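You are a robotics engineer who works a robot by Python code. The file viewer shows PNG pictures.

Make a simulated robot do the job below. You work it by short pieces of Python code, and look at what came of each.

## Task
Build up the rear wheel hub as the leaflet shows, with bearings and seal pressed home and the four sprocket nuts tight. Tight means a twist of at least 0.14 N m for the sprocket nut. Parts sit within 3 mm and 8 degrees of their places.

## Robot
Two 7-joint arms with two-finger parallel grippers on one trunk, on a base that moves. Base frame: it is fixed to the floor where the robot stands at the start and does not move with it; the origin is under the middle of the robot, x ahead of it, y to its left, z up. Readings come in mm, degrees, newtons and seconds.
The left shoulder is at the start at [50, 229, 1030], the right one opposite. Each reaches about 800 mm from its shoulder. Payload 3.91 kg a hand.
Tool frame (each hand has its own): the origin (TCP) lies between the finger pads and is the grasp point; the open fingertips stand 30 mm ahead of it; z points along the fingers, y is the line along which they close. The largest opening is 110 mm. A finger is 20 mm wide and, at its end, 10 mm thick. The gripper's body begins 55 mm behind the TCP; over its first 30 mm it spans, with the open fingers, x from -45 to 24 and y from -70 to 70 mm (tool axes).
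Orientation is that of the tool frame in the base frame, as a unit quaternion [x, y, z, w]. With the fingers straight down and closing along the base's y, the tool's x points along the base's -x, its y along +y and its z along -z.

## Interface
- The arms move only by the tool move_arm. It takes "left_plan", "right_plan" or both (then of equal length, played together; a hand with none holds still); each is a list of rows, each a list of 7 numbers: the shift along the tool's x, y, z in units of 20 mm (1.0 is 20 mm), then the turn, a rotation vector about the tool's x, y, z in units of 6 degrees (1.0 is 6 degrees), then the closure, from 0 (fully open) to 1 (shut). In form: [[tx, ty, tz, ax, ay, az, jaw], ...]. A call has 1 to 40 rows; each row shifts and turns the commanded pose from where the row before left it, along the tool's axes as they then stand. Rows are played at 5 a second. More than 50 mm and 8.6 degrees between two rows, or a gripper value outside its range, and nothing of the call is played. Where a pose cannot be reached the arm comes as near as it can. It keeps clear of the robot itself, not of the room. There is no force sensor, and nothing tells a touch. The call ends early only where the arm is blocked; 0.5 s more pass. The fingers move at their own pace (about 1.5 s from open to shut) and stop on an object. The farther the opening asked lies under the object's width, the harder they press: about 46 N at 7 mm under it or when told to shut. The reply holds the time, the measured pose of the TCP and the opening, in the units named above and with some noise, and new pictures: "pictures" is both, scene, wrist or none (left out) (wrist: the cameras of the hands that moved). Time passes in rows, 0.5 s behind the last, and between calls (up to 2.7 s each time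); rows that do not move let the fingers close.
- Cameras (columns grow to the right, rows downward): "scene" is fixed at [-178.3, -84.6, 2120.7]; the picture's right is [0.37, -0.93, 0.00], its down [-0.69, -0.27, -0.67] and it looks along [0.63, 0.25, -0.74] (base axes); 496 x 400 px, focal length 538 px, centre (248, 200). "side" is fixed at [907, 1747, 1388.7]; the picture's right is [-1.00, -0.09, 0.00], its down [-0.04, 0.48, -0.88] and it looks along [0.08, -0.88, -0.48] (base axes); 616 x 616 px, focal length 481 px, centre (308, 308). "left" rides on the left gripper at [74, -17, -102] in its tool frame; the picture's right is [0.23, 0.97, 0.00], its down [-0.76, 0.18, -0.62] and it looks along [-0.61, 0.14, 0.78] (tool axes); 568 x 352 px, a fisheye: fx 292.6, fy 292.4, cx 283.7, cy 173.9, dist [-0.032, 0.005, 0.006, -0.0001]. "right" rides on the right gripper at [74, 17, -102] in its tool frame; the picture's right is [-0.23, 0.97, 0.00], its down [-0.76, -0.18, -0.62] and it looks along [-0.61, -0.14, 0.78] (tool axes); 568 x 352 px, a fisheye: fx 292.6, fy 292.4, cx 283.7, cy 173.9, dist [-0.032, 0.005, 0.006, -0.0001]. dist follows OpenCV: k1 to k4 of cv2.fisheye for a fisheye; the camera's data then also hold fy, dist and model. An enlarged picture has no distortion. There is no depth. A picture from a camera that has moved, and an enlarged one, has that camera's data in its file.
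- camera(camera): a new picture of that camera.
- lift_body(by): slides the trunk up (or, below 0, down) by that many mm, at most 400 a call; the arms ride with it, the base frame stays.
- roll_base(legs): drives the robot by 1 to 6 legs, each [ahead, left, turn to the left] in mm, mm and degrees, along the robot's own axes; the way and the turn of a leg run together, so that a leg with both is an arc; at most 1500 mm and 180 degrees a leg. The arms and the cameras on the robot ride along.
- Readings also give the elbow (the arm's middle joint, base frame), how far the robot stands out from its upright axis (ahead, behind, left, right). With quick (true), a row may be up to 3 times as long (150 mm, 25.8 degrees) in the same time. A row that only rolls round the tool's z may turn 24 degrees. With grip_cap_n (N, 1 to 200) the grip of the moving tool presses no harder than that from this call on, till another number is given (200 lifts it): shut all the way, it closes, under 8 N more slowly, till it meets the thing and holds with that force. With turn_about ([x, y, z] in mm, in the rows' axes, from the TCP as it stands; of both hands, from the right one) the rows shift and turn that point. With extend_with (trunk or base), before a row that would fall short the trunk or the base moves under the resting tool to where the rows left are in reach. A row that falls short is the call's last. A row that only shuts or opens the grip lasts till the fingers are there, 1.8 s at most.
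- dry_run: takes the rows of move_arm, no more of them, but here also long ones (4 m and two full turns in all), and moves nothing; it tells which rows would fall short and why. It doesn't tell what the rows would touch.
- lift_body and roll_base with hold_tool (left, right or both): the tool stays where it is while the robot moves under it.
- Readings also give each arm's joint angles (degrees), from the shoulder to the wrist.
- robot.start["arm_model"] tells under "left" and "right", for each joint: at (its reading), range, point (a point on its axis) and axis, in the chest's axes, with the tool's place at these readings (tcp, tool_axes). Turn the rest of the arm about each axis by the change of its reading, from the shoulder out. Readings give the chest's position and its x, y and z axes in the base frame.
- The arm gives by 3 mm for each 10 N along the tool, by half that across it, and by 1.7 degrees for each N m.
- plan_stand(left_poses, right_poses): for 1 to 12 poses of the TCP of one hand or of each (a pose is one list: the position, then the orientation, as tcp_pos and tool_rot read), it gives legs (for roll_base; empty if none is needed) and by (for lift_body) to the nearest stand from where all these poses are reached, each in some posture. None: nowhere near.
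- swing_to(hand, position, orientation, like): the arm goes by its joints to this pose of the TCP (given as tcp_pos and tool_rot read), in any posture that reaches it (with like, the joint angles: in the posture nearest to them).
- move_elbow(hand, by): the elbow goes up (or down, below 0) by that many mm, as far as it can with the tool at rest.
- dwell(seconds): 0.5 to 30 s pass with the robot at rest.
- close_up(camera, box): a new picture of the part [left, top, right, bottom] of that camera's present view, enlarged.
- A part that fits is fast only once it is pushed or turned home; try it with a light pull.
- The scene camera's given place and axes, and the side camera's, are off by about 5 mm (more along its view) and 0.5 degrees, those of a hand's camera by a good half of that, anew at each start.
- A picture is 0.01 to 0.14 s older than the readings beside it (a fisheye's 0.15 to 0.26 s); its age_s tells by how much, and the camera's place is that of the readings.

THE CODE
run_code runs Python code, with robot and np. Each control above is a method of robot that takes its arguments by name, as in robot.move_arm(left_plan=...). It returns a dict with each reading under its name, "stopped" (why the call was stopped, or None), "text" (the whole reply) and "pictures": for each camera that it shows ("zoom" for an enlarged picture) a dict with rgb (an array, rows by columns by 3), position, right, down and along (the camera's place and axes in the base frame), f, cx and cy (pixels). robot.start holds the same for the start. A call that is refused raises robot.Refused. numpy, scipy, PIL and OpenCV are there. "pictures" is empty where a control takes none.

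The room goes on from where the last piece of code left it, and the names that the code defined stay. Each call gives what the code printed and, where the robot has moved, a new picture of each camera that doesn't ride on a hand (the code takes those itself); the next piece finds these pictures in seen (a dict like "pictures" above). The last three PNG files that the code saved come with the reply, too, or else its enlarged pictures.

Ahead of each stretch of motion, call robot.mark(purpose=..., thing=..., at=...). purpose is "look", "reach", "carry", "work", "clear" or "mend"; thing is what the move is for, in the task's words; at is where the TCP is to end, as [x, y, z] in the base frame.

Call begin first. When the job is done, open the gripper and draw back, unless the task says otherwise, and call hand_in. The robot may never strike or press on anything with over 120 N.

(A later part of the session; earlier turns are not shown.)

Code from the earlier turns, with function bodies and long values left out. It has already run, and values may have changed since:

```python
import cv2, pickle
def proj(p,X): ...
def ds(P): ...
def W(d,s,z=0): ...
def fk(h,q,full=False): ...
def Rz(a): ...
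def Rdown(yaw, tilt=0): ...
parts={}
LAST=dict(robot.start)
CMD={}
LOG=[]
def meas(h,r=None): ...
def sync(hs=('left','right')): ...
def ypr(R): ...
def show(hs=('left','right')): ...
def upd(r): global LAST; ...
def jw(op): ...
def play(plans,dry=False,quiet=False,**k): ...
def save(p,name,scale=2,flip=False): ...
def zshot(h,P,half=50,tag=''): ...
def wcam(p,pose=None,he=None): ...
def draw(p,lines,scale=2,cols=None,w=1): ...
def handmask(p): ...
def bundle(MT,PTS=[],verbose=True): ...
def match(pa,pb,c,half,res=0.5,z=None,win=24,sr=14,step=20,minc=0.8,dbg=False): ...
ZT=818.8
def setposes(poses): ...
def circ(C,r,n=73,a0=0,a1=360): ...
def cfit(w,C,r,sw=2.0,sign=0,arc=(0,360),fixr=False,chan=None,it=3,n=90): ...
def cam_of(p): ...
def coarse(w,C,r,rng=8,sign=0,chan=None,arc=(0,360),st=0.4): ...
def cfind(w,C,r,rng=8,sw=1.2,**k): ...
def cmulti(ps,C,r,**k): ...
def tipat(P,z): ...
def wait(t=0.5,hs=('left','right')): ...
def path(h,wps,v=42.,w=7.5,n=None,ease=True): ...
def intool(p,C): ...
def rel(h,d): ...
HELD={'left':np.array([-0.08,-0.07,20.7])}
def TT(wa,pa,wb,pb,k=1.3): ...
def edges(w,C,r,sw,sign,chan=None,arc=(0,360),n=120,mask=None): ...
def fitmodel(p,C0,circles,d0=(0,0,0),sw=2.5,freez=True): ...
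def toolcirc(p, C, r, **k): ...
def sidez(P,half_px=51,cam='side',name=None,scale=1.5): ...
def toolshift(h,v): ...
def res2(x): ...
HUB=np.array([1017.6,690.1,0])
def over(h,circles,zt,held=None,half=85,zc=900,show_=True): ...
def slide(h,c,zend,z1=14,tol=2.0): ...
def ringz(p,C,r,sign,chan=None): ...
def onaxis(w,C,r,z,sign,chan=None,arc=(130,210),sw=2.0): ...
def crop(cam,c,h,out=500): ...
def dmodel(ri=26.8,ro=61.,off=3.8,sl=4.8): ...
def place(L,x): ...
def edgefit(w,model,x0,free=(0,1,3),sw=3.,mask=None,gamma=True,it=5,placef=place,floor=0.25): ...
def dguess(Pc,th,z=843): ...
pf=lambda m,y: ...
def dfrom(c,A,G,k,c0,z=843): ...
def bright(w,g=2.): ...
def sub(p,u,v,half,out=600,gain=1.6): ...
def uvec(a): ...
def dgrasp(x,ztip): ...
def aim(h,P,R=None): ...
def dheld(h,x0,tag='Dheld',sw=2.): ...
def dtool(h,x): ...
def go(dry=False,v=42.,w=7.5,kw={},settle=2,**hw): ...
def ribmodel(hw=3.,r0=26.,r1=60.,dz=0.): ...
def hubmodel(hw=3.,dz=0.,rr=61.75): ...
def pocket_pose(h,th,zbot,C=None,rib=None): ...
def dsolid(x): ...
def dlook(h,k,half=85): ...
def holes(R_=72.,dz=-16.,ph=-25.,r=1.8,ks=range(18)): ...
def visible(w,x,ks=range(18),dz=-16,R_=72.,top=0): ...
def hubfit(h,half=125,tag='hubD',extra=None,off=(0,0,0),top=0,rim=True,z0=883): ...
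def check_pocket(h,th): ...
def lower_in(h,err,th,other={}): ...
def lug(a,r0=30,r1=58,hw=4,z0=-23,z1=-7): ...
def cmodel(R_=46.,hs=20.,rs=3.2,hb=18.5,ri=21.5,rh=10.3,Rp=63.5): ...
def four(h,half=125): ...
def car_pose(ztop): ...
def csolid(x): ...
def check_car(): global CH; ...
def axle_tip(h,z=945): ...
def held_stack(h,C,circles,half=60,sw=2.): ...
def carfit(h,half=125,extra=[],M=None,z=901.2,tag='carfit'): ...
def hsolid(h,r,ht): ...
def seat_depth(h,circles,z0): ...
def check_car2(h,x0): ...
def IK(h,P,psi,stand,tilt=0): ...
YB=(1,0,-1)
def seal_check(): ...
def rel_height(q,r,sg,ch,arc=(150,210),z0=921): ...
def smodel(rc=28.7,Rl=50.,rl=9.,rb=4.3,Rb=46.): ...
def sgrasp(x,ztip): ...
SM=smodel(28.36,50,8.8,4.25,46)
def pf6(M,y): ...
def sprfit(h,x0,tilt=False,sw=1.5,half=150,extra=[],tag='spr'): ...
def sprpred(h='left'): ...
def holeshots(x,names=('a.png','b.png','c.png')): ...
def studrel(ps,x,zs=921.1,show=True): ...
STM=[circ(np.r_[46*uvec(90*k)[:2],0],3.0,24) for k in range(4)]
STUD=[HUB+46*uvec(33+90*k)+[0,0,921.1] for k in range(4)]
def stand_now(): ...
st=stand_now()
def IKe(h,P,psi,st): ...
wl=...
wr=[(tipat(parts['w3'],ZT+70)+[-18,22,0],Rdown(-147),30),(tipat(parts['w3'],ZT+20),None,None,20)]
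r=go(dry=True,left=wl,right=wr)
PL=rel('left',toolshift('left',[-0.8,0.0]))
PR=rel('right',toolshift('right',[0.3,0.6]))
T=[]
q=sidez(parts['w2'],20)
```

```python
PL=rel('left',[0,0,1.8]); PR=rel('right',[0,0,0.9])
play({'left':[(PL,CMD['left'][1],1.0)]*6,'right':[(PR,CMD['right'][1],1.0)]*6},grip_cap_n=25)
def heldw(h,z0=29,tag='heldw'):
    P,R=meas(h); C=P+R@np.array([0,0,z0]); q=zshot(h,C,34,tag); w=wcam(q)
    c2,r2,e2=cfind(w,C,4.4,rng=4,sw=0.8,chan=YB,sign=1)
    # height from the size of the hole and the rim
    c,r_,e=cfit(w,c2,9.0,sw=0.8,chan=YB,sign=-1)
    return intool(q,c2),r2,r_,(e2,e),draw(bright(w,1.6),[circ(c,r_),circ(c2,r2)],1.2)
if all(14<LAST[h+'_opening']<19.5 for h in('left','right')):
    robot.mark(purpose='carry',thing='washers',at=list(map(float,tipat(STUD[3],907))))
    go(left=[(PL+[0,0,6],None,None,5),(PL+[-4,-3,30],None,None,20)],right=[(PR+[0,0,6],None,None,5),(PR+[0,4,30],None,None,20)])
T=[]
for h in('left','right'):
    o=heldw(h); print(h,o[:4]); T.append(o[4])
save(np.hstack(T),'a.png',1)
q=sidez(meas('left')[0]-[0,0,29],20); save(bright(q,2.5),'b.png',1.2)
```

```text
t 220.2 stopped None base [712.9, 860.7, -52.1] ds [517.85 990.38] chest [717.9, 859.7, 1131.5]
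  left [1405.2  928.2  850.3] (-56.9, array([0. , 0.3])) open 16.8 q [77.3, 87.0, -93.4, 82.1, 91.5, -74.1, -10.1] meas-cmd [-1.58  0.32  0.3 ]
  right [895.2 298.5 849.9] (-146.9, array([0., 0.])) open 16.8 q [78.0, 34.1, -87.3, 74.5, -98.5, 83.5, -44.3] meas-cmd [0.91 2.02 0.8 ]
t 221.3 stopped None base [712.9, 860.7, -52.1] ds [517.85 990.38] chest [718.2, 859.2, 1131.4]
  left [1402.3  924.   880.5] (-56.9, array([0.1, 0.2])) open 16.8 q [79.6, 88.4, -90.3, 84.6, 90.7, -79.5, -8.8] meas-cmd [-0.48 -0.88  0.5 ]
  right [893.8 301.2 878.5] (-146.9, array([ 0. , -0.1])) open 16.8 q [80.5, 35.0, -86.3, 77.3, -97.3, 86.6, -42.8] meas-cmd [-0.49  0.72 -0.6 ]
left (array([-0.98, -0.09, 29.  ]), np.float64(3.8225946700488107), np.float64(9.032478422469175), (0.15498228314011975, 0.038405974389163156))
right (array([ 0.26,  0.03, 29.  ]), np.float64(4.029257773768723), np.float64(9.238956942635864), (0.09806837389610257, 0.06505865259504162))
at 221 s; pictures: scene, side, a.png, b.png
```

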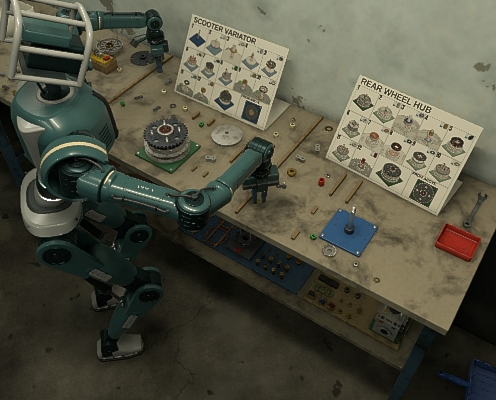

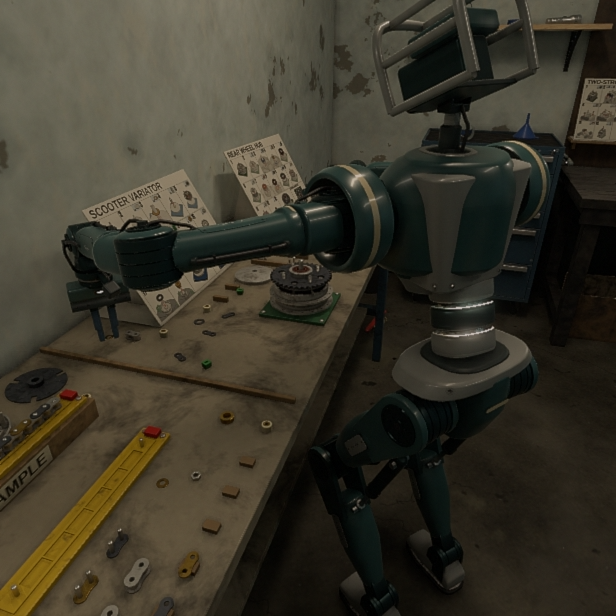

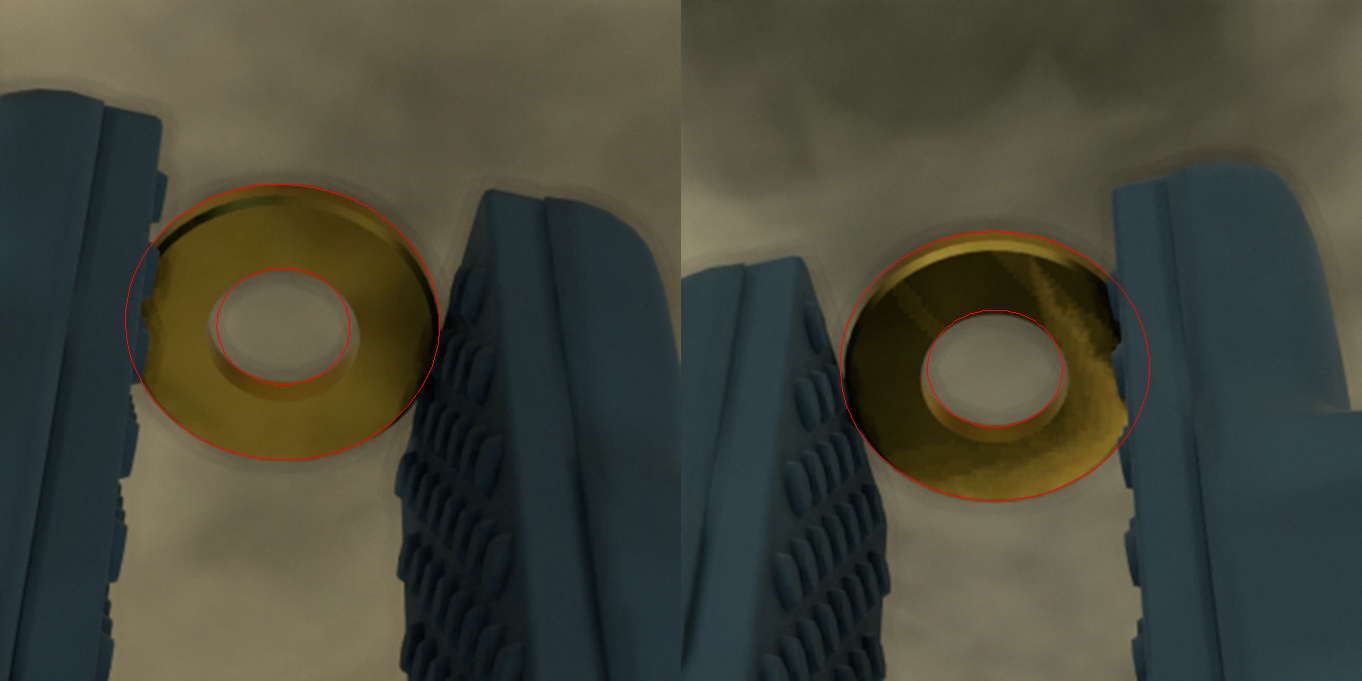

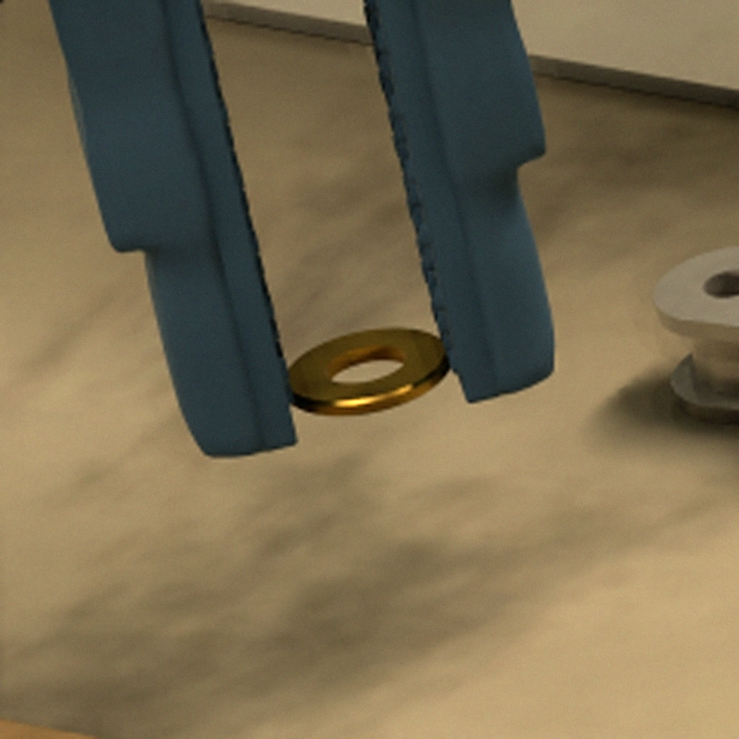

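```python
HELD['left']=np.array([-1.67,0.07,29.1]); HELD['right']=np.array([-0.35,-0.1,29.1])
def over(h,S,psi,gap,ht=2.):
    """TCP that puts the held part's bottom gap mm above the point S"""
    R=Rdown(psi); return np.array(S)+[0,0,gap+ht]-R@HELD[h]
Pt=over('left',STUD[3],-57,4.5); print(Pt)
wl=[(CMD['left'][0]+[-70,-50,60],None,None),(Pt+[70,52,22],None,None),(Pt+[8,6,9],None,None,30),(Pt,None,None,10)]
wr=[(CMD['right'][0]+[-10,25,60],None,None),(np.array([850,420,980.]),None,None)]
go(left=wl,right=wr)
def studfit(h,k,half=135,extra=[],ks=range(4),zs=920.3,tag='studs'):
    """sprocket and stud tops as this hand's camera sees them"""
    P,R=meas(h); p=zshot(h,np.r_[(HUB[:2]+P[:2])/2,912],half,tag); w=wcam(p); m=handmask(p)
    for L in extra: cv2.fillConvexPoly(m,cv2.convexHull(np.clip(proj(w,L),-2e4,2e4).astype(np.int32)),1)
    M=[STM[i] for i in ks]+[l+[0,0,-14.4] for l in SMV]+[circ([0,0,0.1],r,50) for r in(12.9,18.15)]
    x,n,e=edgefit(w,M,[HUB[0],HUB[1],zs,33.],free=(0,1,2,3),sw=2.5,mask=m)
    print('pattern',x,n,e); p['M']=M; return x,p
print([(np.round(l.mean(0),1),len(l)) for l in SM])
p=zshot('left',np.r_[(HUB[:2]+Pt[:2])/2,912],150,'studs'); save(bright(wcam(p),1.3),'a.png',1.6)
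p=zshot('left',STUD[3],30,'stud'); save(draw(bright(wcam(p),1.3),[circ(STUD[3],3)],1.6),'b.png',1)
```

```text
[1041.69  652.88  956.7 ]
t 225.0 stopped None base [712.9, 860.7, -52.1] ds [517.85 990.38] chest [717.9, 859.8, 1129.2]
  left [1040.9  652.5  958.9] (-56.9, array([0.1, 0.2])) open 16.8 q [89.6, 41.5, -85.8, 122.4, 92.0, -93.6, 76.0] meas-cmd [-0.79 -0.38  2.2 ]
  right [850.3 419.5 980.6] (-147.0, array([-0.2,  0.4])) open 16.8 q [89.1, 43.9, -81.3, 109.5, -87.6, 97.8, -19.2] meas-cmd [ 0.3 -0.5  0.6]
[(array([0.4, 0. , 0. ]), 72), (array([35.7, 35.4,  0. ]), 28), (array([-35. ,  35.4,   0. ]), 28), (array([-35. , -35.4,   0. ]), 28), (array([ 35.7, -35.4,   0. ]), 28), (array([46.2,  0. ,  0. ]), 20), (array([ 0.2, 46. ,  0. ]), 20), (array([-45.8,   0. ,   0. ]), 20), (array([  0.2, -46. ,   0. ]), 20)]
at 225 s; pictures: scene, side, a.png, b.png
```

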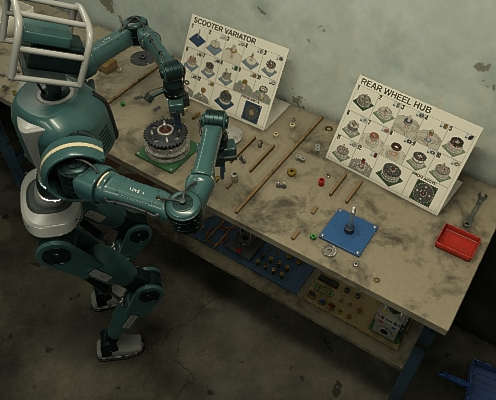

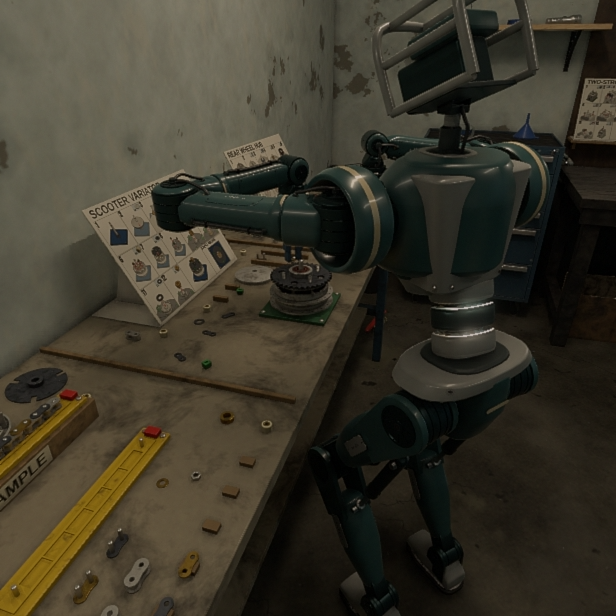

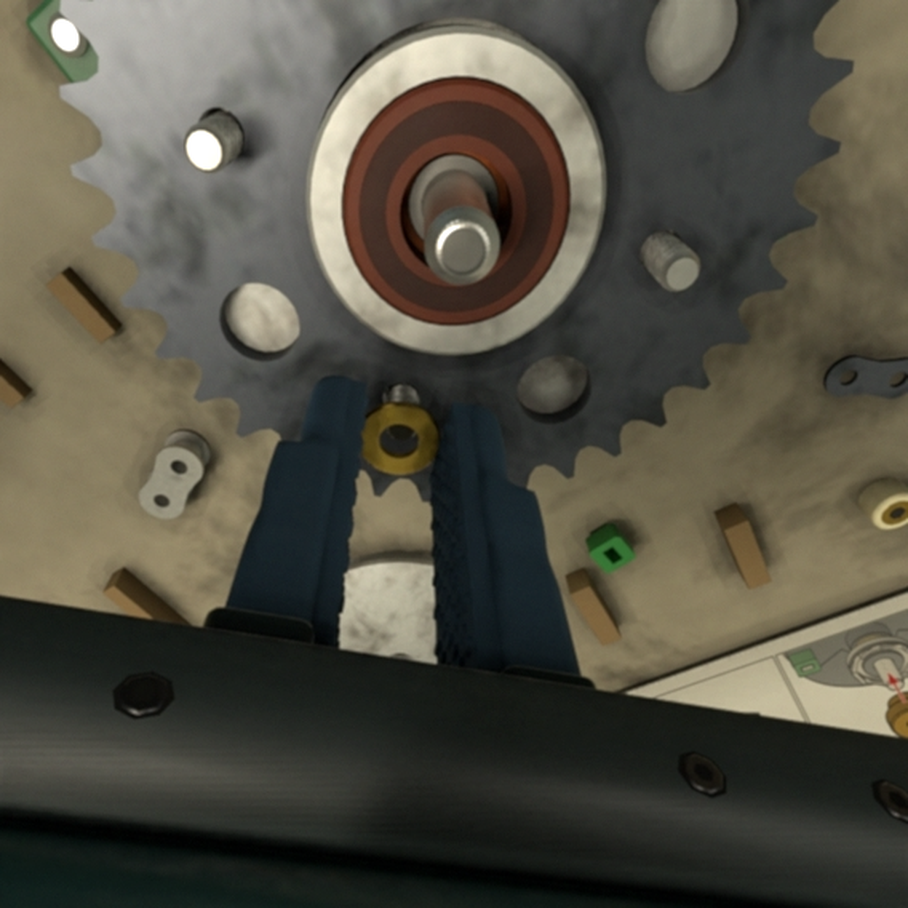

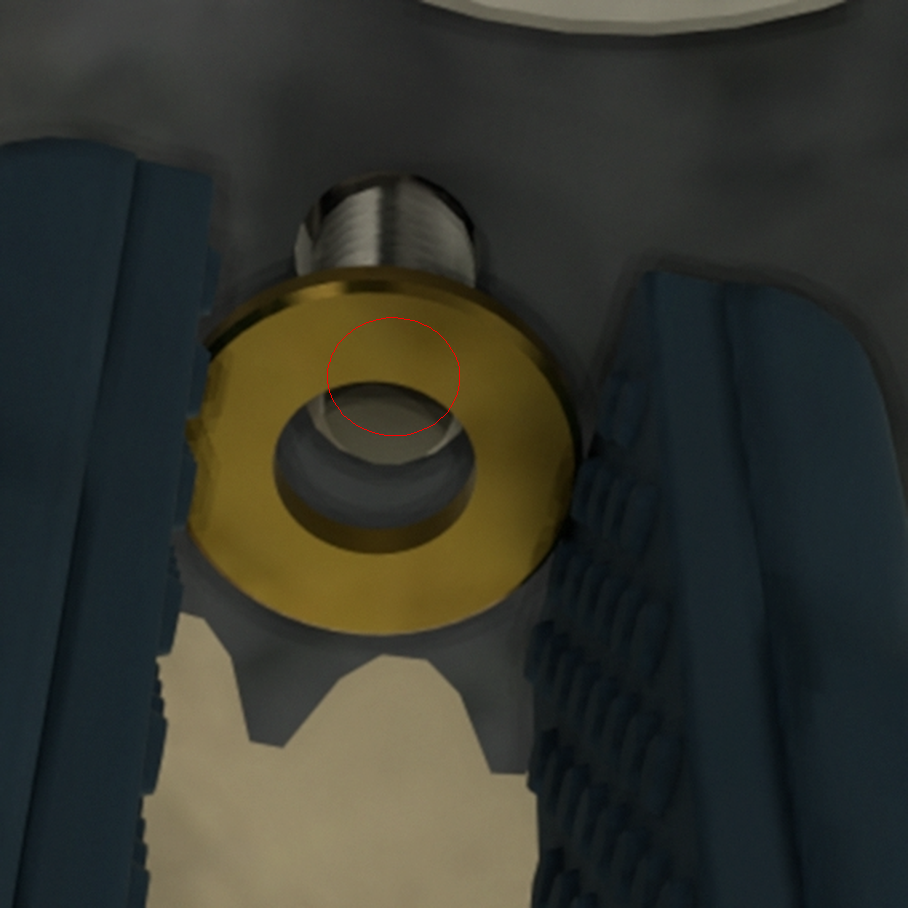

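```python
SMV=[l+[-0.2,0.15,0] for l in SM[1:5]]
def hold_w(h,q):
    w=wcam(q); P,R=meas(h); C=P+R@HELD[h]; psi=ypr(R)[0]
    # the hole's upper edge: sides and the arc nearest to the camera
    c,r_,e=cfit(w,C,4.38,sw=0.7,arc=(psi+70,psi+290),fixr=True,chan=YB,sign=1); c2,r2,e2=cfit(w,C,8.9,sw=0.7,arc=(psi-50,psi+50),fixr=True,chan=YB,sign=-1)
    print('washer',intool(q,c),round(e,3),intool(q,c2),round(e2,3)); return c
def aimstud(h,k,r=10.,ht=2.,name='a.png',zs=920.5,half=150):
    x,p=studfit(h,k,half=half,extra=[hsolid(h,r,ht)],ks=[i for i in range(4) if i!=k],zs=zs)
    S=x[:3]+46*uvec(x[3]+90*k); save(draw(bright(wcam(p),1.3),place(p['M'],x),1.6),name,1); return S,x
S,xp=aimstud('left',3)
q=zshot('left',S,30,'stud'); c=hold_w('left',q); print('stud',S,'shift',S-c)
save(draw(bright(wcam(q),1.3),[circ(S,3),circ(c,4.38)],1.6),'b.png',1)
```

```text
pattern [1017.94  689.28  921.99   33.06] 193 0.076
washer [-1.81  0.04 29.1 ] 0.029 [-1.33 -0.03 29.1 ] 0.028
stud [1043.04  650.73  921.99] shift [ 1.06 -0.38 -7.8 ]
at 225 s; pictures: a.png, b.png
```

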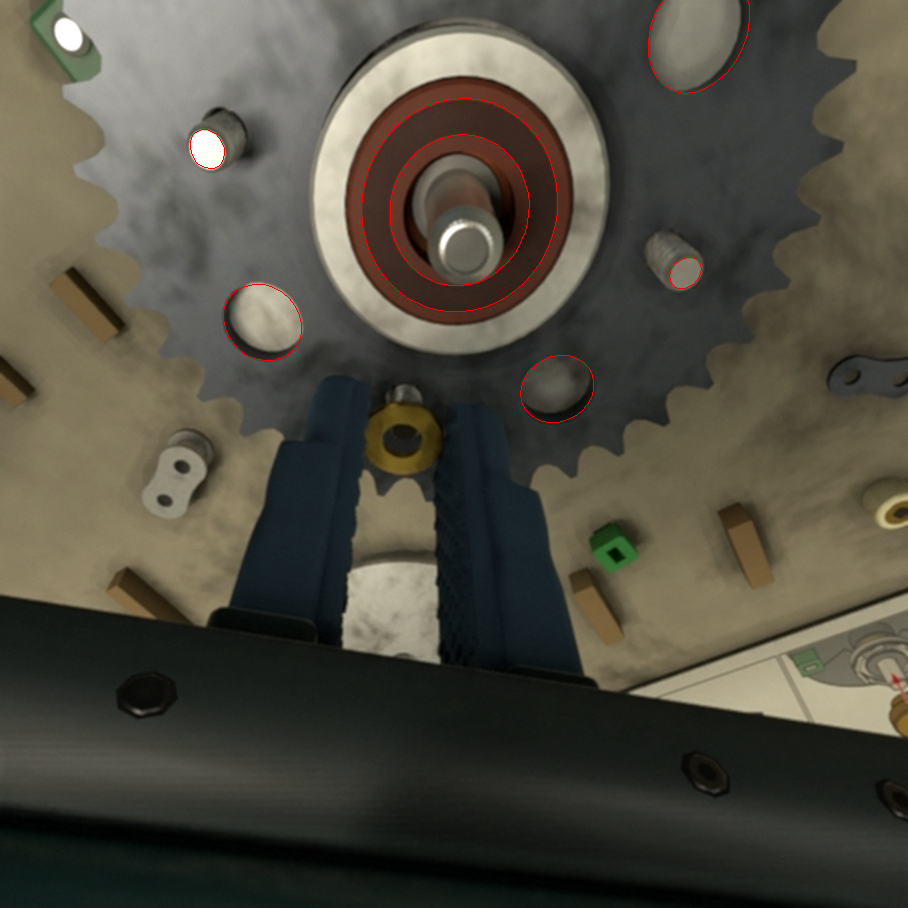

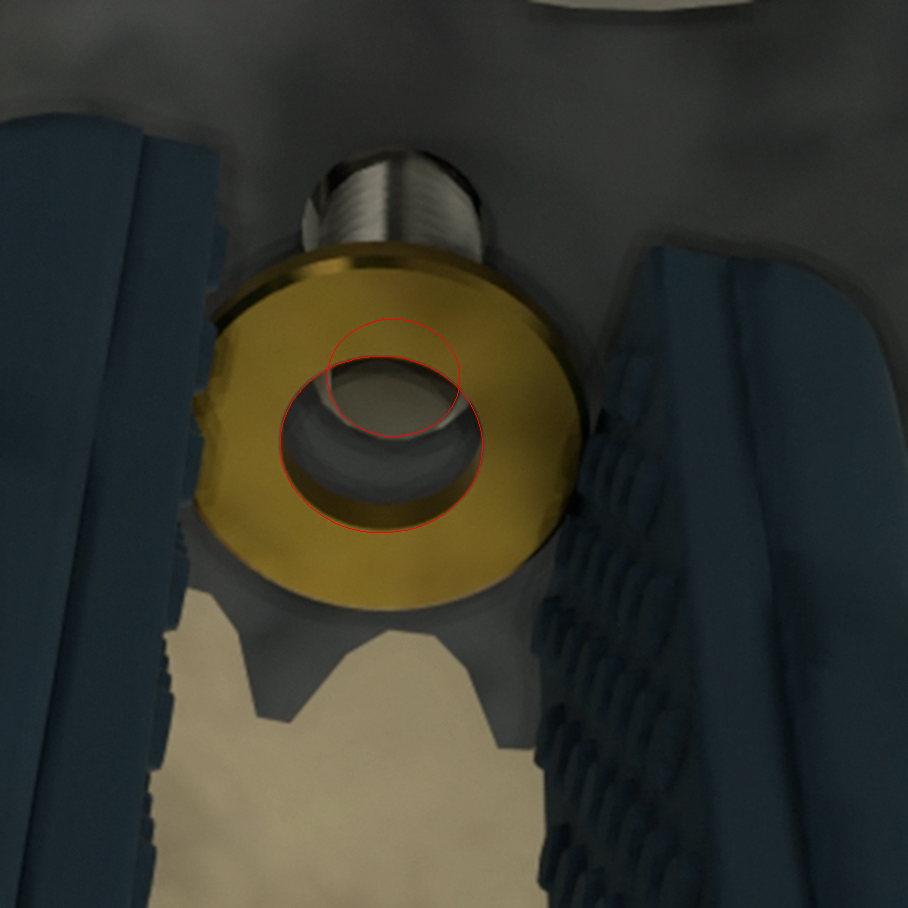

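```python
def setwasher(h,S,c,other={}):
    d=S-c; P=rel(h,[d[0],d[1],0])
    go(settle=1,**{h:[(P+[0,0,d[2]+3.5],None,None,2.5),(P+[0,0,d[2]-2],None,None,3),(P+[0,0,d[2]-12.1],None,None,5)]},**other)
    q=zshot(h,S-[0,0,8],32,'seated'); save(bright(wcam(q),1.4),'b.png',1.4); return hold_w(h,q)
setwasher('left',S,c)
```

```text
t 226.7 stopped None base [712.8, 860.7, -52.1] ds [517.76 990.36] chest [717.8, 859.8, 1129.2]
  left [1042.   652.2  938.6] (-56.9, array([0. , 0.3])) open 16.8 q [87.3, 41.7, -87.3, 122.3, 88.9, -91.9, 75.6] meas-cmd [-0.74 -0.31  1.8 ]
washer [-1.81  0.03 29.1 ] 0.027 [-1.35  0.01 29.1 ] 0.07
at 227 s; pictures: scene, side, b.png
```

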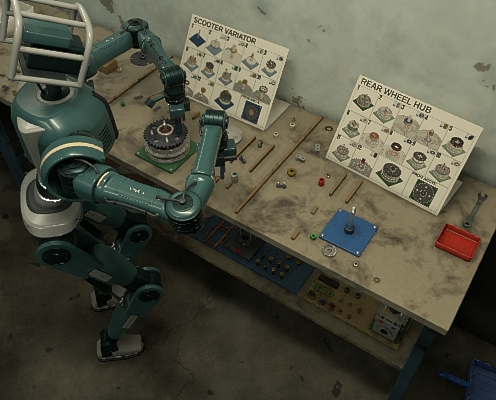

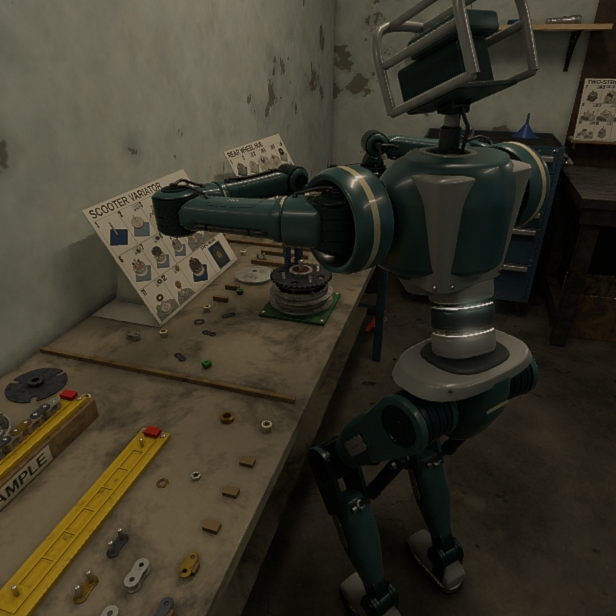

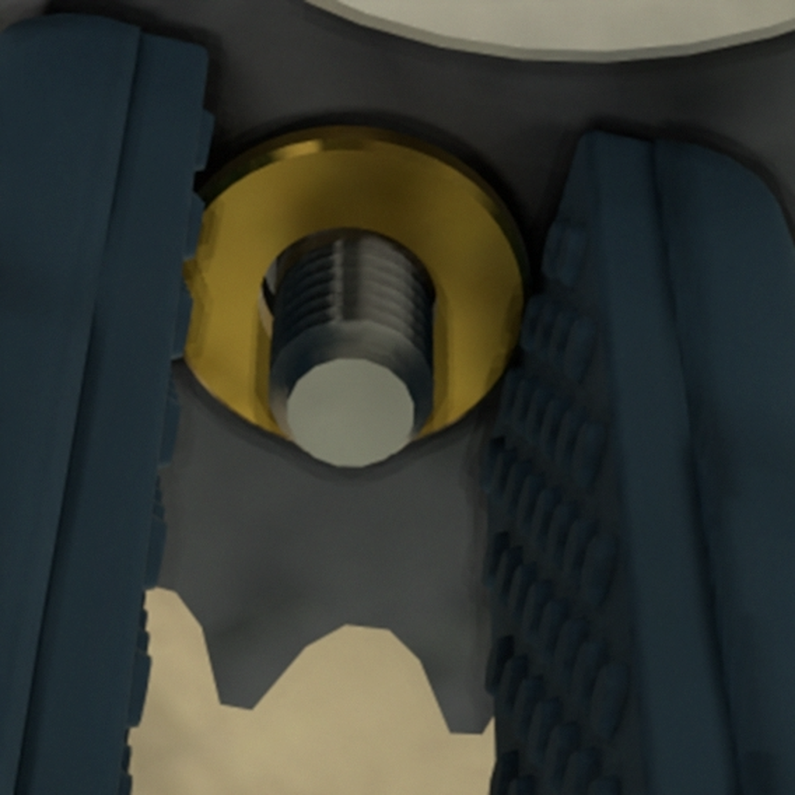

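```python
robot.mark(purpose='clear',thing='washer',at=[1050,660,985])
PL=CMD['left'][0]; RL=CMD['left'][1]
wl=[(PL+[0,0,0.3],None,30,0.15),(PL+[0,0,22],None,None,14),(PL+[25,22,50],None,None,30)]
go(settle=0,left=wl)
q=zshot('left',STUD[3]-[0,0,10],40,'after'); save(bright(wcam(q),1.4),'b.png',1.2)
robot.mark(purpose='reach',thing='washer',at=list(map(float,tipat(parts['w1'],ZT))))
Pt=over('right',STUD[2],-147,5)
wl=[(np.array([1215,900,990.]),None,None),(np.array([1230,1120,960.]),None,None),(tipat(parts['w1'],ZT+55)+[10,-22,0],Rdown(-57),None),(tipat(parts['w1'],ZT+20),None,None,20)]
wr=[(CMD['right'][0]+[8,14,3],None,None,5),(Pt+[-40,-75,24],None,None,30),(Pt+[-5,-9,9],None,None,30),(Pt,None,None,8)]
r=go(dry=True,left=wl,right=wr)
```

```text
t 228.6 stopped None base [712.9, 860.7, -52.1] ds [517.85 990.38] chest [717.8, 859.8, 1129.1]
  left [1066.   673.8  988.8] (-57.0, array([-0.1,  0.1])) open 29.8 q [91.9, 48.0, -82.1, 124.0, 96.4, -97.0, 71.5] meas-cmd [-1.74 -0.71  2.  ]
left hand would fall short: row 16 (row 16: joint 2 at its end (1 is at the shoulder); short by 37.0 mm and 0.0 degrees; another posture of the arm reaches the last pose; with extend_with the robot looks for a place from which the rows are in reach)
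at 229 s; pictures: scene, side, b.png
```

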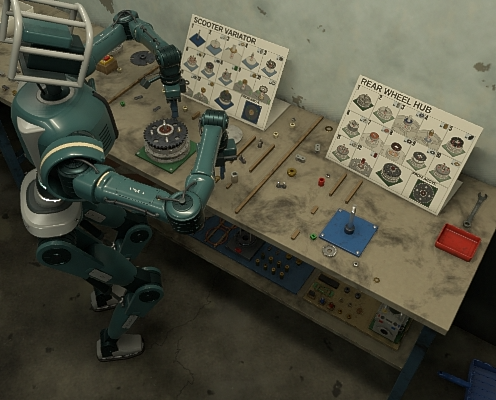

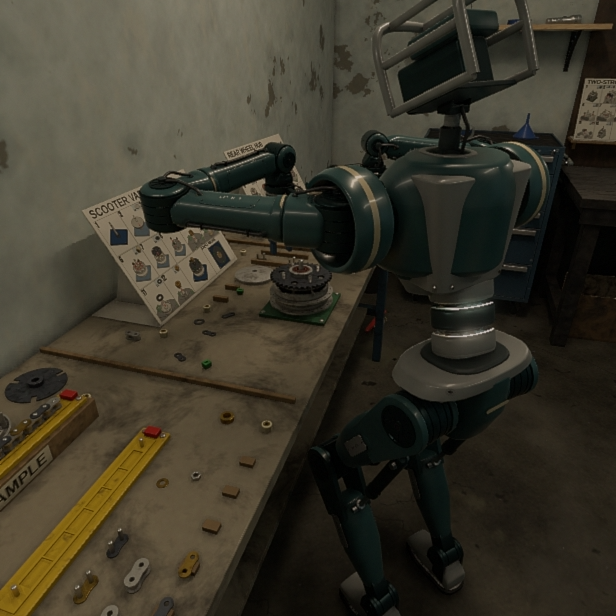

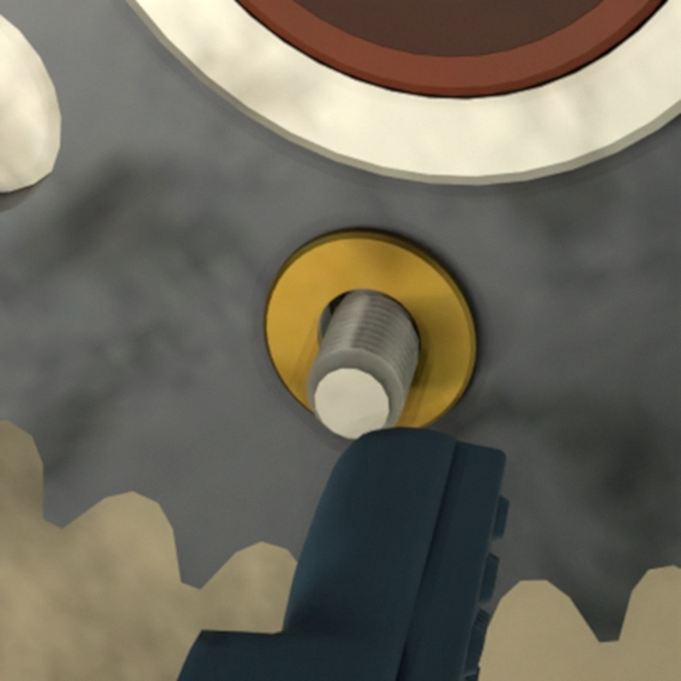

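```python
for st in((512,990,1129,-30),(505,960,1129,-22)):
    print(st)
    for h,nm,psis in(('left','w1',(-57,)),('left','n1',(-57,))):
        for ps_ in psis: print(h,nm,ps_,IKe(h,tipat(parts[nm],ZT),ps_,st))
    for h in('left','right'):
        for k in range(4):
            print(h,'stud',k,IKe(h,tipat(STUD[k],910),-100,st))
print([ (l['t'],np.round(ds(l['robot x, y, heading'])),l['robot x, y, heading'][2]) for i,l in enumerate(LOG) if 'robot x, y, heading' in l and (i==0 or 'robot x, y, heading' not in LOG[i-1] or np.abs(np.array(l['robot x, y, heading'])-LOG[i-1]['robot x, y, heading']).max()>3)])
```

```text
(512, 990, 1129, -30)
left w1 -57 (array([  81.,  118., -102.,  108.,   88.,  -70.,  -37.]), np.float64(0.0), array([ 596., 1501., 1145.]))
left n1 -57 (array([  80.,  125., -104.,  119.,   84.,  -68.,  -33.]), np.float64(0.0), array([ 560., 1494., 1152.]))
left stud 0 (array([ 89.,  26., -89., 112.,  90., -91.,  17.]), np.float64(0.0), array([ 940., 1216., 1124.]))
left stud 1 (array([ 90.,  22., -90., 122.,  90., -90.,  30.]), np.float64(0.2), array([ 941., 1194., 1129.]))
left stud 2 (array([ 90.,  10., -90., 109.,  90., -90.,  29.]), np.float64(0.0), array([ 934., 1130., 1129.]))
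left stud 3 (array([ 89.,  14., -89., 100.,  90., -91.,  16.]), np.float64(0.0), array([ 938., 1151., 1124.]))
right stud 0 (array([ 87.,   8., -86.,  99., -93.,  94., -19.]), np.float64(0.0), array([ 776.,  639., 1114.]))
right stud 1 (array([ 87.,  11., -87., 114., -92.,  94.,  -8.]), np.float64(0.1), array([ 769.,  624., 1114.]))
right stud 2 (array([ 86.,  23., -86., 119., -92.,  94., -15.]), np.float64(0.0), array([ 735.,  569., 1110.]))
right stud 3 (array([ 86.,  19., -86., 104., -93.,  94., -25.]), np.float64(0.0), array([ 748.,  586., 1110.]))
(505, 960, 1129, -22)
left w1 -57 (array([ 79., 104., -98.,  99.,  90., -71., -40.]), np.float64(0.0), array([ 592., 1487., 1137.]))
left n1 -57 (array([  79.,  111., -100.,  111.,   87.,  -70.,  -35.]), np.float64(0.0), array([ 555., 1485., 1143.]))
left stud 0 (array([ 89.,  22., -89., 109.,  90., -91.,   9.]), np.float64(0.1), array([ 901., 1222., 1124.]))
left stud 1 (array([ 90.,  19., -89., 120.,  90., -90.,  22.]), np.float64(0.0), array([ 903., 1206., 1129.]))
left stud 2 (array([ 90.,   7., -90., 107.,  90., -90.,  22.]), np.float64(0.0), array([ 902., 1141., 1129.]))
left stud 3 (array([ 90.,  10., -89.,  97.,  90., -91.,  10.]), np.float64(0.1), array([ 904., 1157., 1129.]))
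right stud 0 (array([ 87.,  12., -86., 101., -93.,  94., -13.]), np.float64(0.0), array([ 809.,  628., 1114.]))
right stud 1 (array([ 86.,  14., -87., 115., -92.,  94.,  -1.]), np.float64(0.0), array([ 805.,  618., 1109.]))
right stud 2 (array([ 86.,  27., -86., 122., -92.,  94.,  -7.]), np.float64(0.1), array([ 774.,  555., 1111.]))
right stud 3 (array([ 86.,  23., -86., 108., -92.,  94., -18.]), np.float64(0.0), array([ 785.,  574., 1110.]))
[(1.8, array([ 0., -1.]), 0.1), (4.8, array([485., 130.]), -12.1), (26.6, array([497., 855.]), -12.6), (103.4, array([495., 144.]), -11.7), (119.0, array([501., 856.]), -12.1), (175.6, array([518., 990.]), -52.1)]
at 229 s; pictures: none, as the robot has not moved
```

```python
r=upd(robot.roll_base(legs=[[0,0,22.]])); sync(); show()
CMD['left']=(CMD['left'][0],Rdown(ypr(CMD['left'][1])[0])); 
sync()
Pt=over('right',STUD[2],-147,5)
wl=[(np.array([1180,1050,975.]),Rdown(-45),None),(tipat(parts['w1'],ZT+55)+[3,-25,0],Rdown(-57),None),(tipat(parts['w1'],ZT+20),None,None,20)]
wr=[(Pt+[10,-70,22],Rdown(-140),None,25),(Pt+[1,-9,9],Rdown(-147),None,25),(Pt,None,None,8)]
r=go(dry=True,left=wl,right=wr)
if 'every row is in reach' in r['text']:
    go(left=wl,right=wr)
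    q=zshot('left',parts['w1'],42,'w1'); w=wcam(q); cw,r_,e=cfind(w,parts['w1'],9,rng=6,sw=1.0,chan=YB); c2,r2,e2=cfit(w,cw,4.3,sw=1.0,chan=YB); print('w1',cw,r_,e,c2,r2,e2,intool(q,c2)); cw=c2
    save(draw(bright(w,1.3),[circ(c2,r2)],1.0),'c.png',1)
    S,xp=aimstud('right',2)
    q=zshot('right',S,30,'stud'); c=hold_w('right',q); print('stud',S,'shift',S-c)
    save(draw(bright(wcam(q),1.3),[circ(S,3),circ(c,4.38)],1.6),'b.png',1)
```

```text
t 230.0 stopped None base [717.6, 859.4, -29.8] ds [522.72 990.09] chest [718.2, 860.3, 1129.2]
  left [1111.8  820.   988.5] (-34.9, array([-0. , -0.1])) open 29.8 q [91.9, 47.9, -82.1, 124.0, 96.4, -97.0, 71.6] meas-cmd [0. 0. 0.]
  right [1005.   503.9  980.1] (-125.0, array([-0.6,  0.1])) open 16.8 q [89.1, 43.7, -81.4, 109.4, -87.6, 97.9, -19.2] meas-cmd [0. 0. 0.]
every row is in reach
t 233.7 stopped None base [717.6, 859.4, -29.8] ds [522.72 990.09] chest [717.7, 859.7, 1124.1]
  left [1164.  1264.8  868.4] (-57.0, array([ 0.1, -0.1])) open 29.8 q [83.1, 122.0, -99.4, 111.6, 87.7, -74.4, -37.4] meas-cmd [-2.02 -0.95 -0.4 ]
  right [978.8 663.5 956. ] (-146.8, array([0.2, 0.2])) open 16.8 q [89.0, 24.5, -84.8, 121.4, -88.4, 94.2, 33.8] meas-cmd [-0.57 -1.65 -1.2 ]
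w1 [1165.81 1264.8   820.91] 8.956221810025804 0.02111280647768332 [1166.   1264.57  820.91] 4.338108483748244 0.010443029741978194 [-1.2   1.51 47.49]
pattern [1017.9   689.85  921.25   33.17] 200 0.09
washer [-0.36 -0.18 29.1 ] 0.013 [-0.2 -0.2 29.1] 0.017
stud [979.39 664.69 921.25] shift [ 0.9   1.15 -5.65]
at 234 s; pictures: scene, side, c.png, a.png, b.png
```

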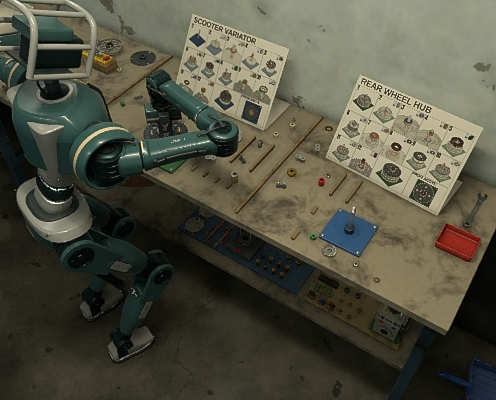

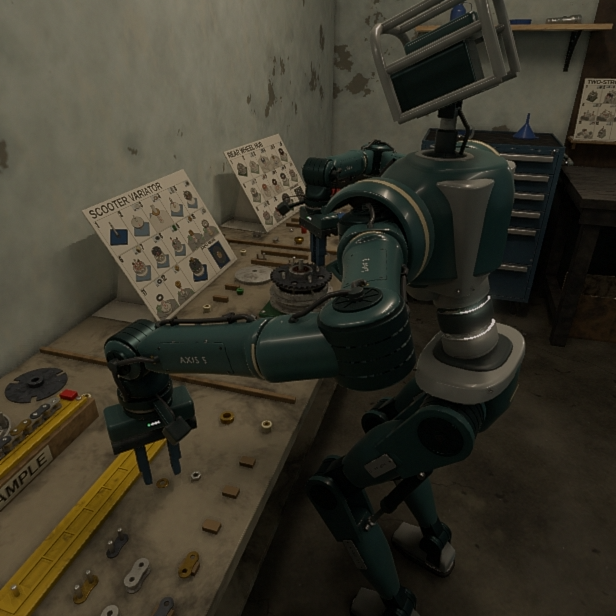

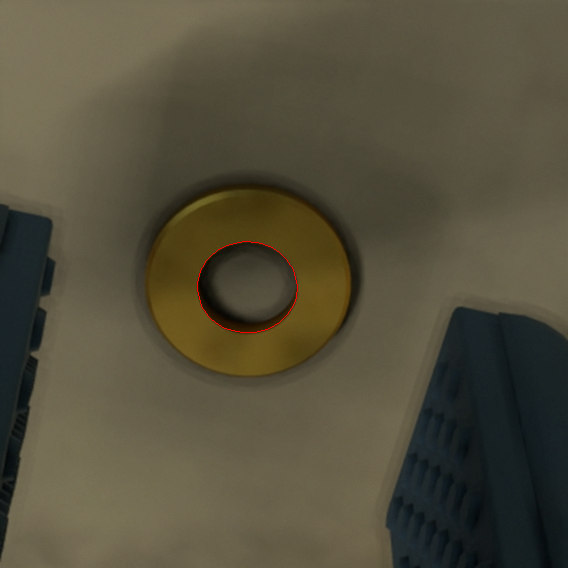

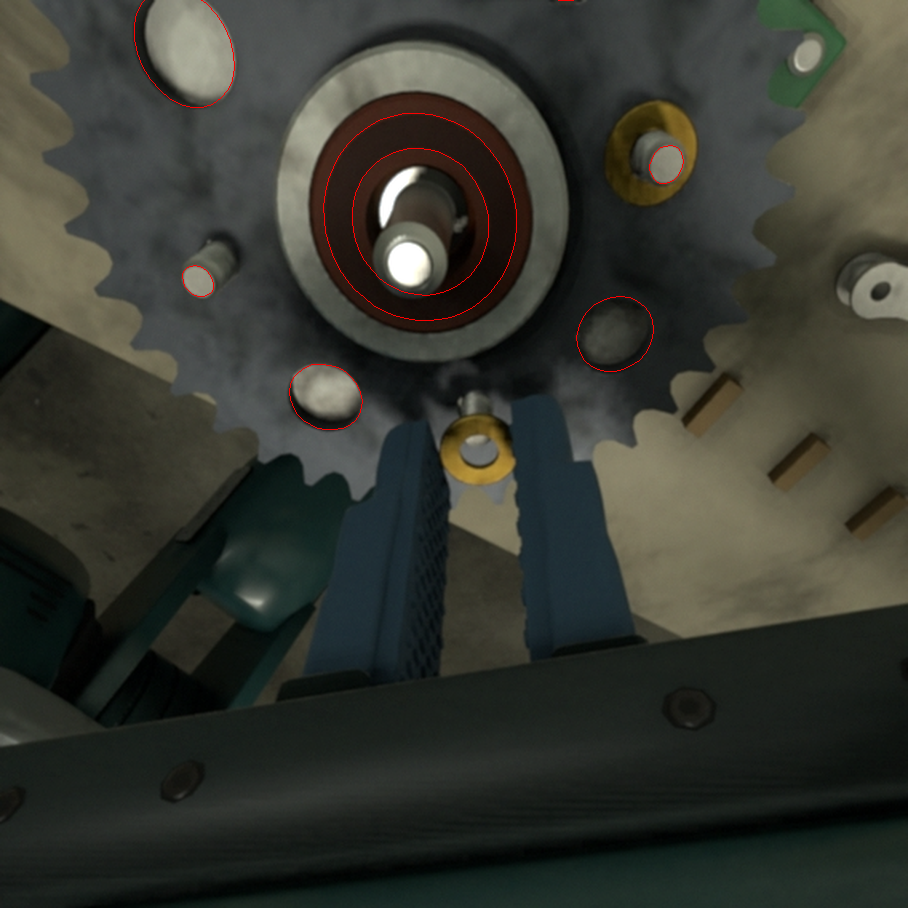

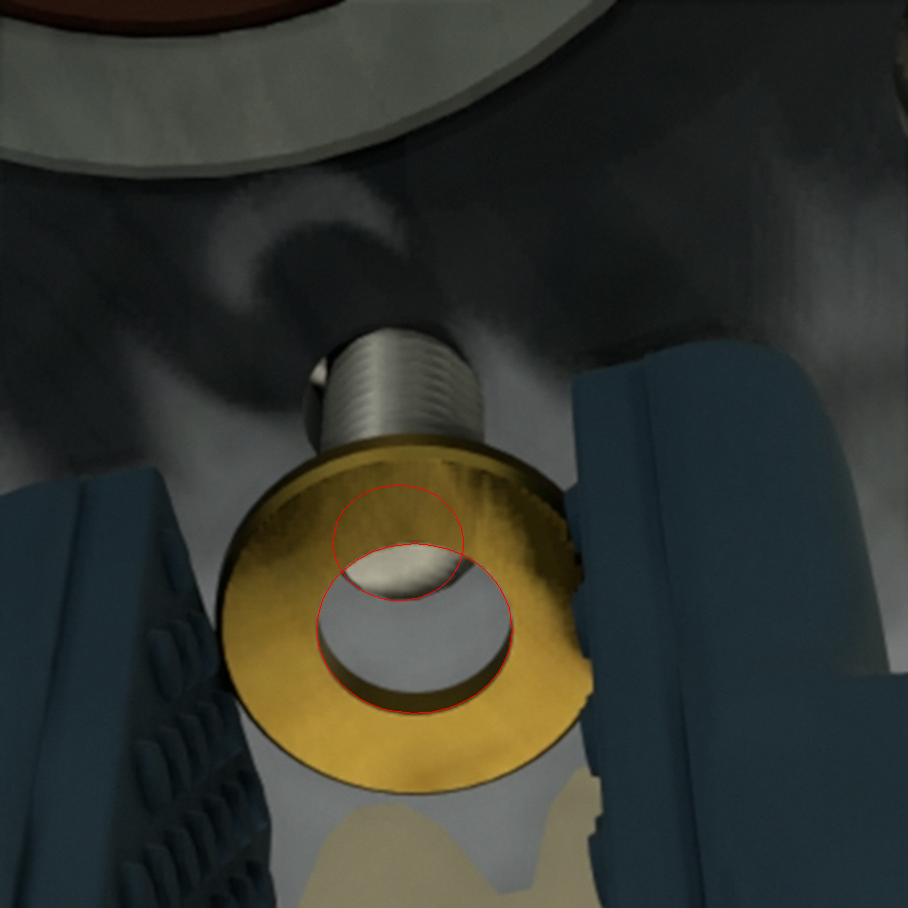

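```python
robot.mark(purpose='carry',thing='washers',at=[979.4,664.7,938])
PL=rel('left',toolshift('left',[-1.2,1.5]))
setwasher('right',S,c,other={'left':[(PL+[0,0,-14.5],None,None,9),(PL+[0,0,-19.4],None,None,3)]})
q=zshot('left',parts['w1'],42,'w1'); w=wcam(q); cw,r_,e=cfind(w,parts['w1'],9,rng=6,sw=1.0,chan=YB); c2,r2,e2=cfit(w,cw,4.3,sw=1.0,chan=YB); print('w1',r_,r2,intool(q,c2)); save(bright(w,1.4),'a.png',1.2)
```

```text
t 235.2 stopped None base [717.6, 859.4, -29.8] ds [522.72 990.09] chest [717.8, 859.7, 1124.1]
  right [980.4 664.7 938.2] (-146.8, array([0.2, 0.2])) open 16.8 q [87.2, 24.3, -86.6, 121.4, -91.0, 92.9, 33.8] meas-cmd [ 0.13 -1.6  -1.25]
  left [1165.5 1264.9  849.9] (-57.0, array([0.1, 0.1])) open 29.8 q [82.6, 120.3, -102.5, 110.3, 86.8, -70.9, -37.0] meas-cmd [-2.44 -0.66  0.5 ]
washer [-0.4  -0.18 29.1 ] 0.014 [-0.21 -0.19 29.1 ] 0.011
w1 9.003068521742073 3.968595658082684 [ 0.28 -0.29 28.99]
at 235 s; pictures: scene, side, b.png, a.png
```

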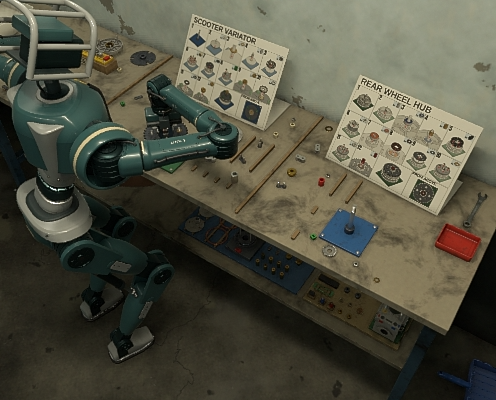

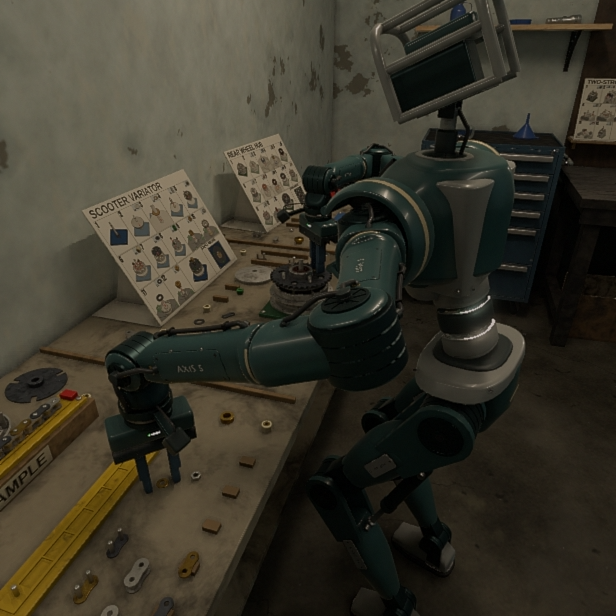

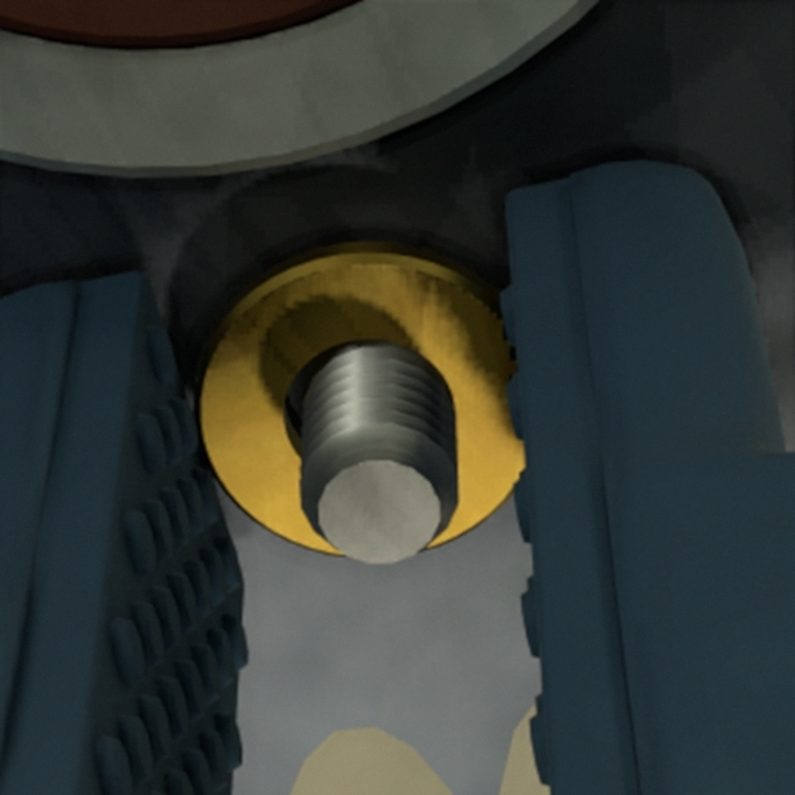

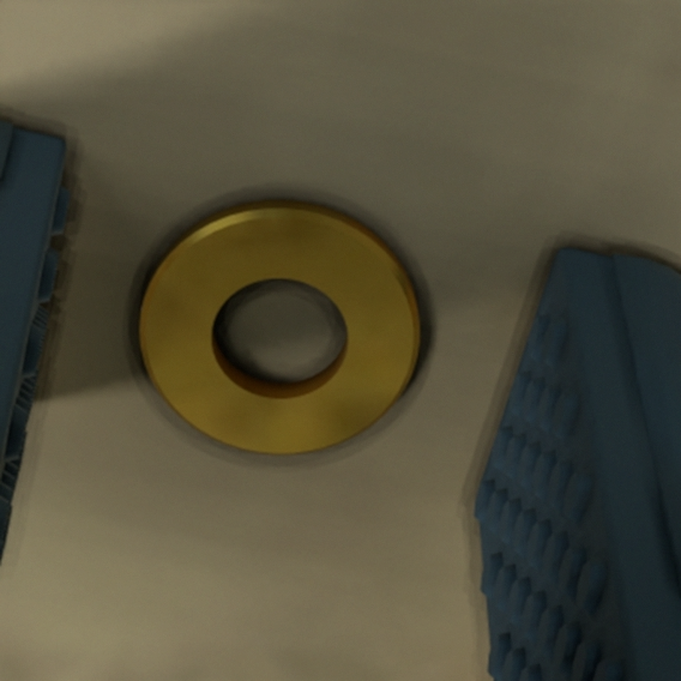

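```python
robot.mark(purpose='clear',thing='washer',at=[930,470,1005])
PL,RL=CMD['left']; PR,RR=CMD['right']
play({'left':[(PL,RL,1.0)]*6,'right':[(PR+[0,0,0.3],RR,jw(30))]*3+[(PR+[0,0,z],RR,jw(30)) for z in(5,14,26)]})
assert 15<LAST['left_opening']<19
robot.mark(purpose='carry',thing='washer',at=list(map(float,tipat(STUD[0],908))))
HELD['left']=np.array([-0.3,0.05,29.1])
Pt=over('left',STUD[0],25,5)
wl=[(PL+[0,0,10],None,None,7),(PL+[6,-30,65],Rdown(-52),None,30),(np.array([1165,1010,975.]),Rdown(-15),None),(Pt+[22,75,22],Rdown(18),None),(Pt+[2,9,9],Rdown(25),None,25),(Pt,None,None,8)]
wr=[(PR+[-3,-12,48],None,None,14),(np.array([930,470,1005.]),None,None,20)]
r=go(dry=True,left=wl,right=wr)
if 'every row is in reach' in r['text']:
    go(left=wl,right=wr)
    o=heldw('left'); print(o[:4]); HELD['left'][:2]=o[0][:2]+[-0.57,0.1]
    S,xp=aimstud('left',0)
    q=zshot('left',S,30,'stud'); c=hold_w('left',q); print('stud',S,'shift',S-c)
    save(draw(bright(wcam(q),1.3),[circ(S,3),circ(c,4.38)],1.6),'b.png',1)
```

```text
t 237.7 stopped None base [717.6, 859.4, -29.8] ds [522.72 990.09] chest [717.7, 859.7, 1124.1]
  left [1165.5 1265.   849.8] (-56.9, array([0.2, 0. ])) open 16.9 q [82.7, 120.3, -102.5, 110.2, 86.8, -71.0, -36.9] meas-cmd [-2.44 -0.56  0.4 ]
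  right [980.1 664.6 966.1] (-146.8, array([0.2, 0.2])) open 30.2 q [89.8, 24.2, -83.7, 121.1, -87.1, 95.0, 33.8] meas-cmd [-0.17 -1.7   0.65]
every row is in reach
t 242.9 stopped None base [717.6, 859.4, -29.8] ds [522.72 990.09] chest [716.9, 859.4, 1126.2]
  left [1054.4  713.2  955.4] (24.8, array([ 0.2, -0.1])) open 16.9 q [88.0, 24.7, -84.1, 114.0, 90.2, -95.4, 144.1] meas-cmd [-1.53 -1.78 -1.8 ]
  right [ 928.6  468.  1004.4] (-146.8, array([0.2, 0.2])) open 30.2 q [89.5, 59.4, -75.7, 121.1, -82.8, 101.6, -0.7] meas-cmd [-1.4 -2.  -0.6]
(array([-2.75,  0.01, 29.01]), np.float64(4.385759248559175), np.float64(8.857529526738073), (0.026994705109251615, 0.038904346372948595))
pattern [1018.36  689.07  920.01   33.04] 186 0.081
washer [-2.79  0.04 29.1 ] 0.013 [-2.6 -0.2 29.1] 0.007
stud [1056.92  714.15  920.01] shift [-0.12 -0.22 -6.3 ]
at 243 s; pictures: scene, side, a.png, b.png
```

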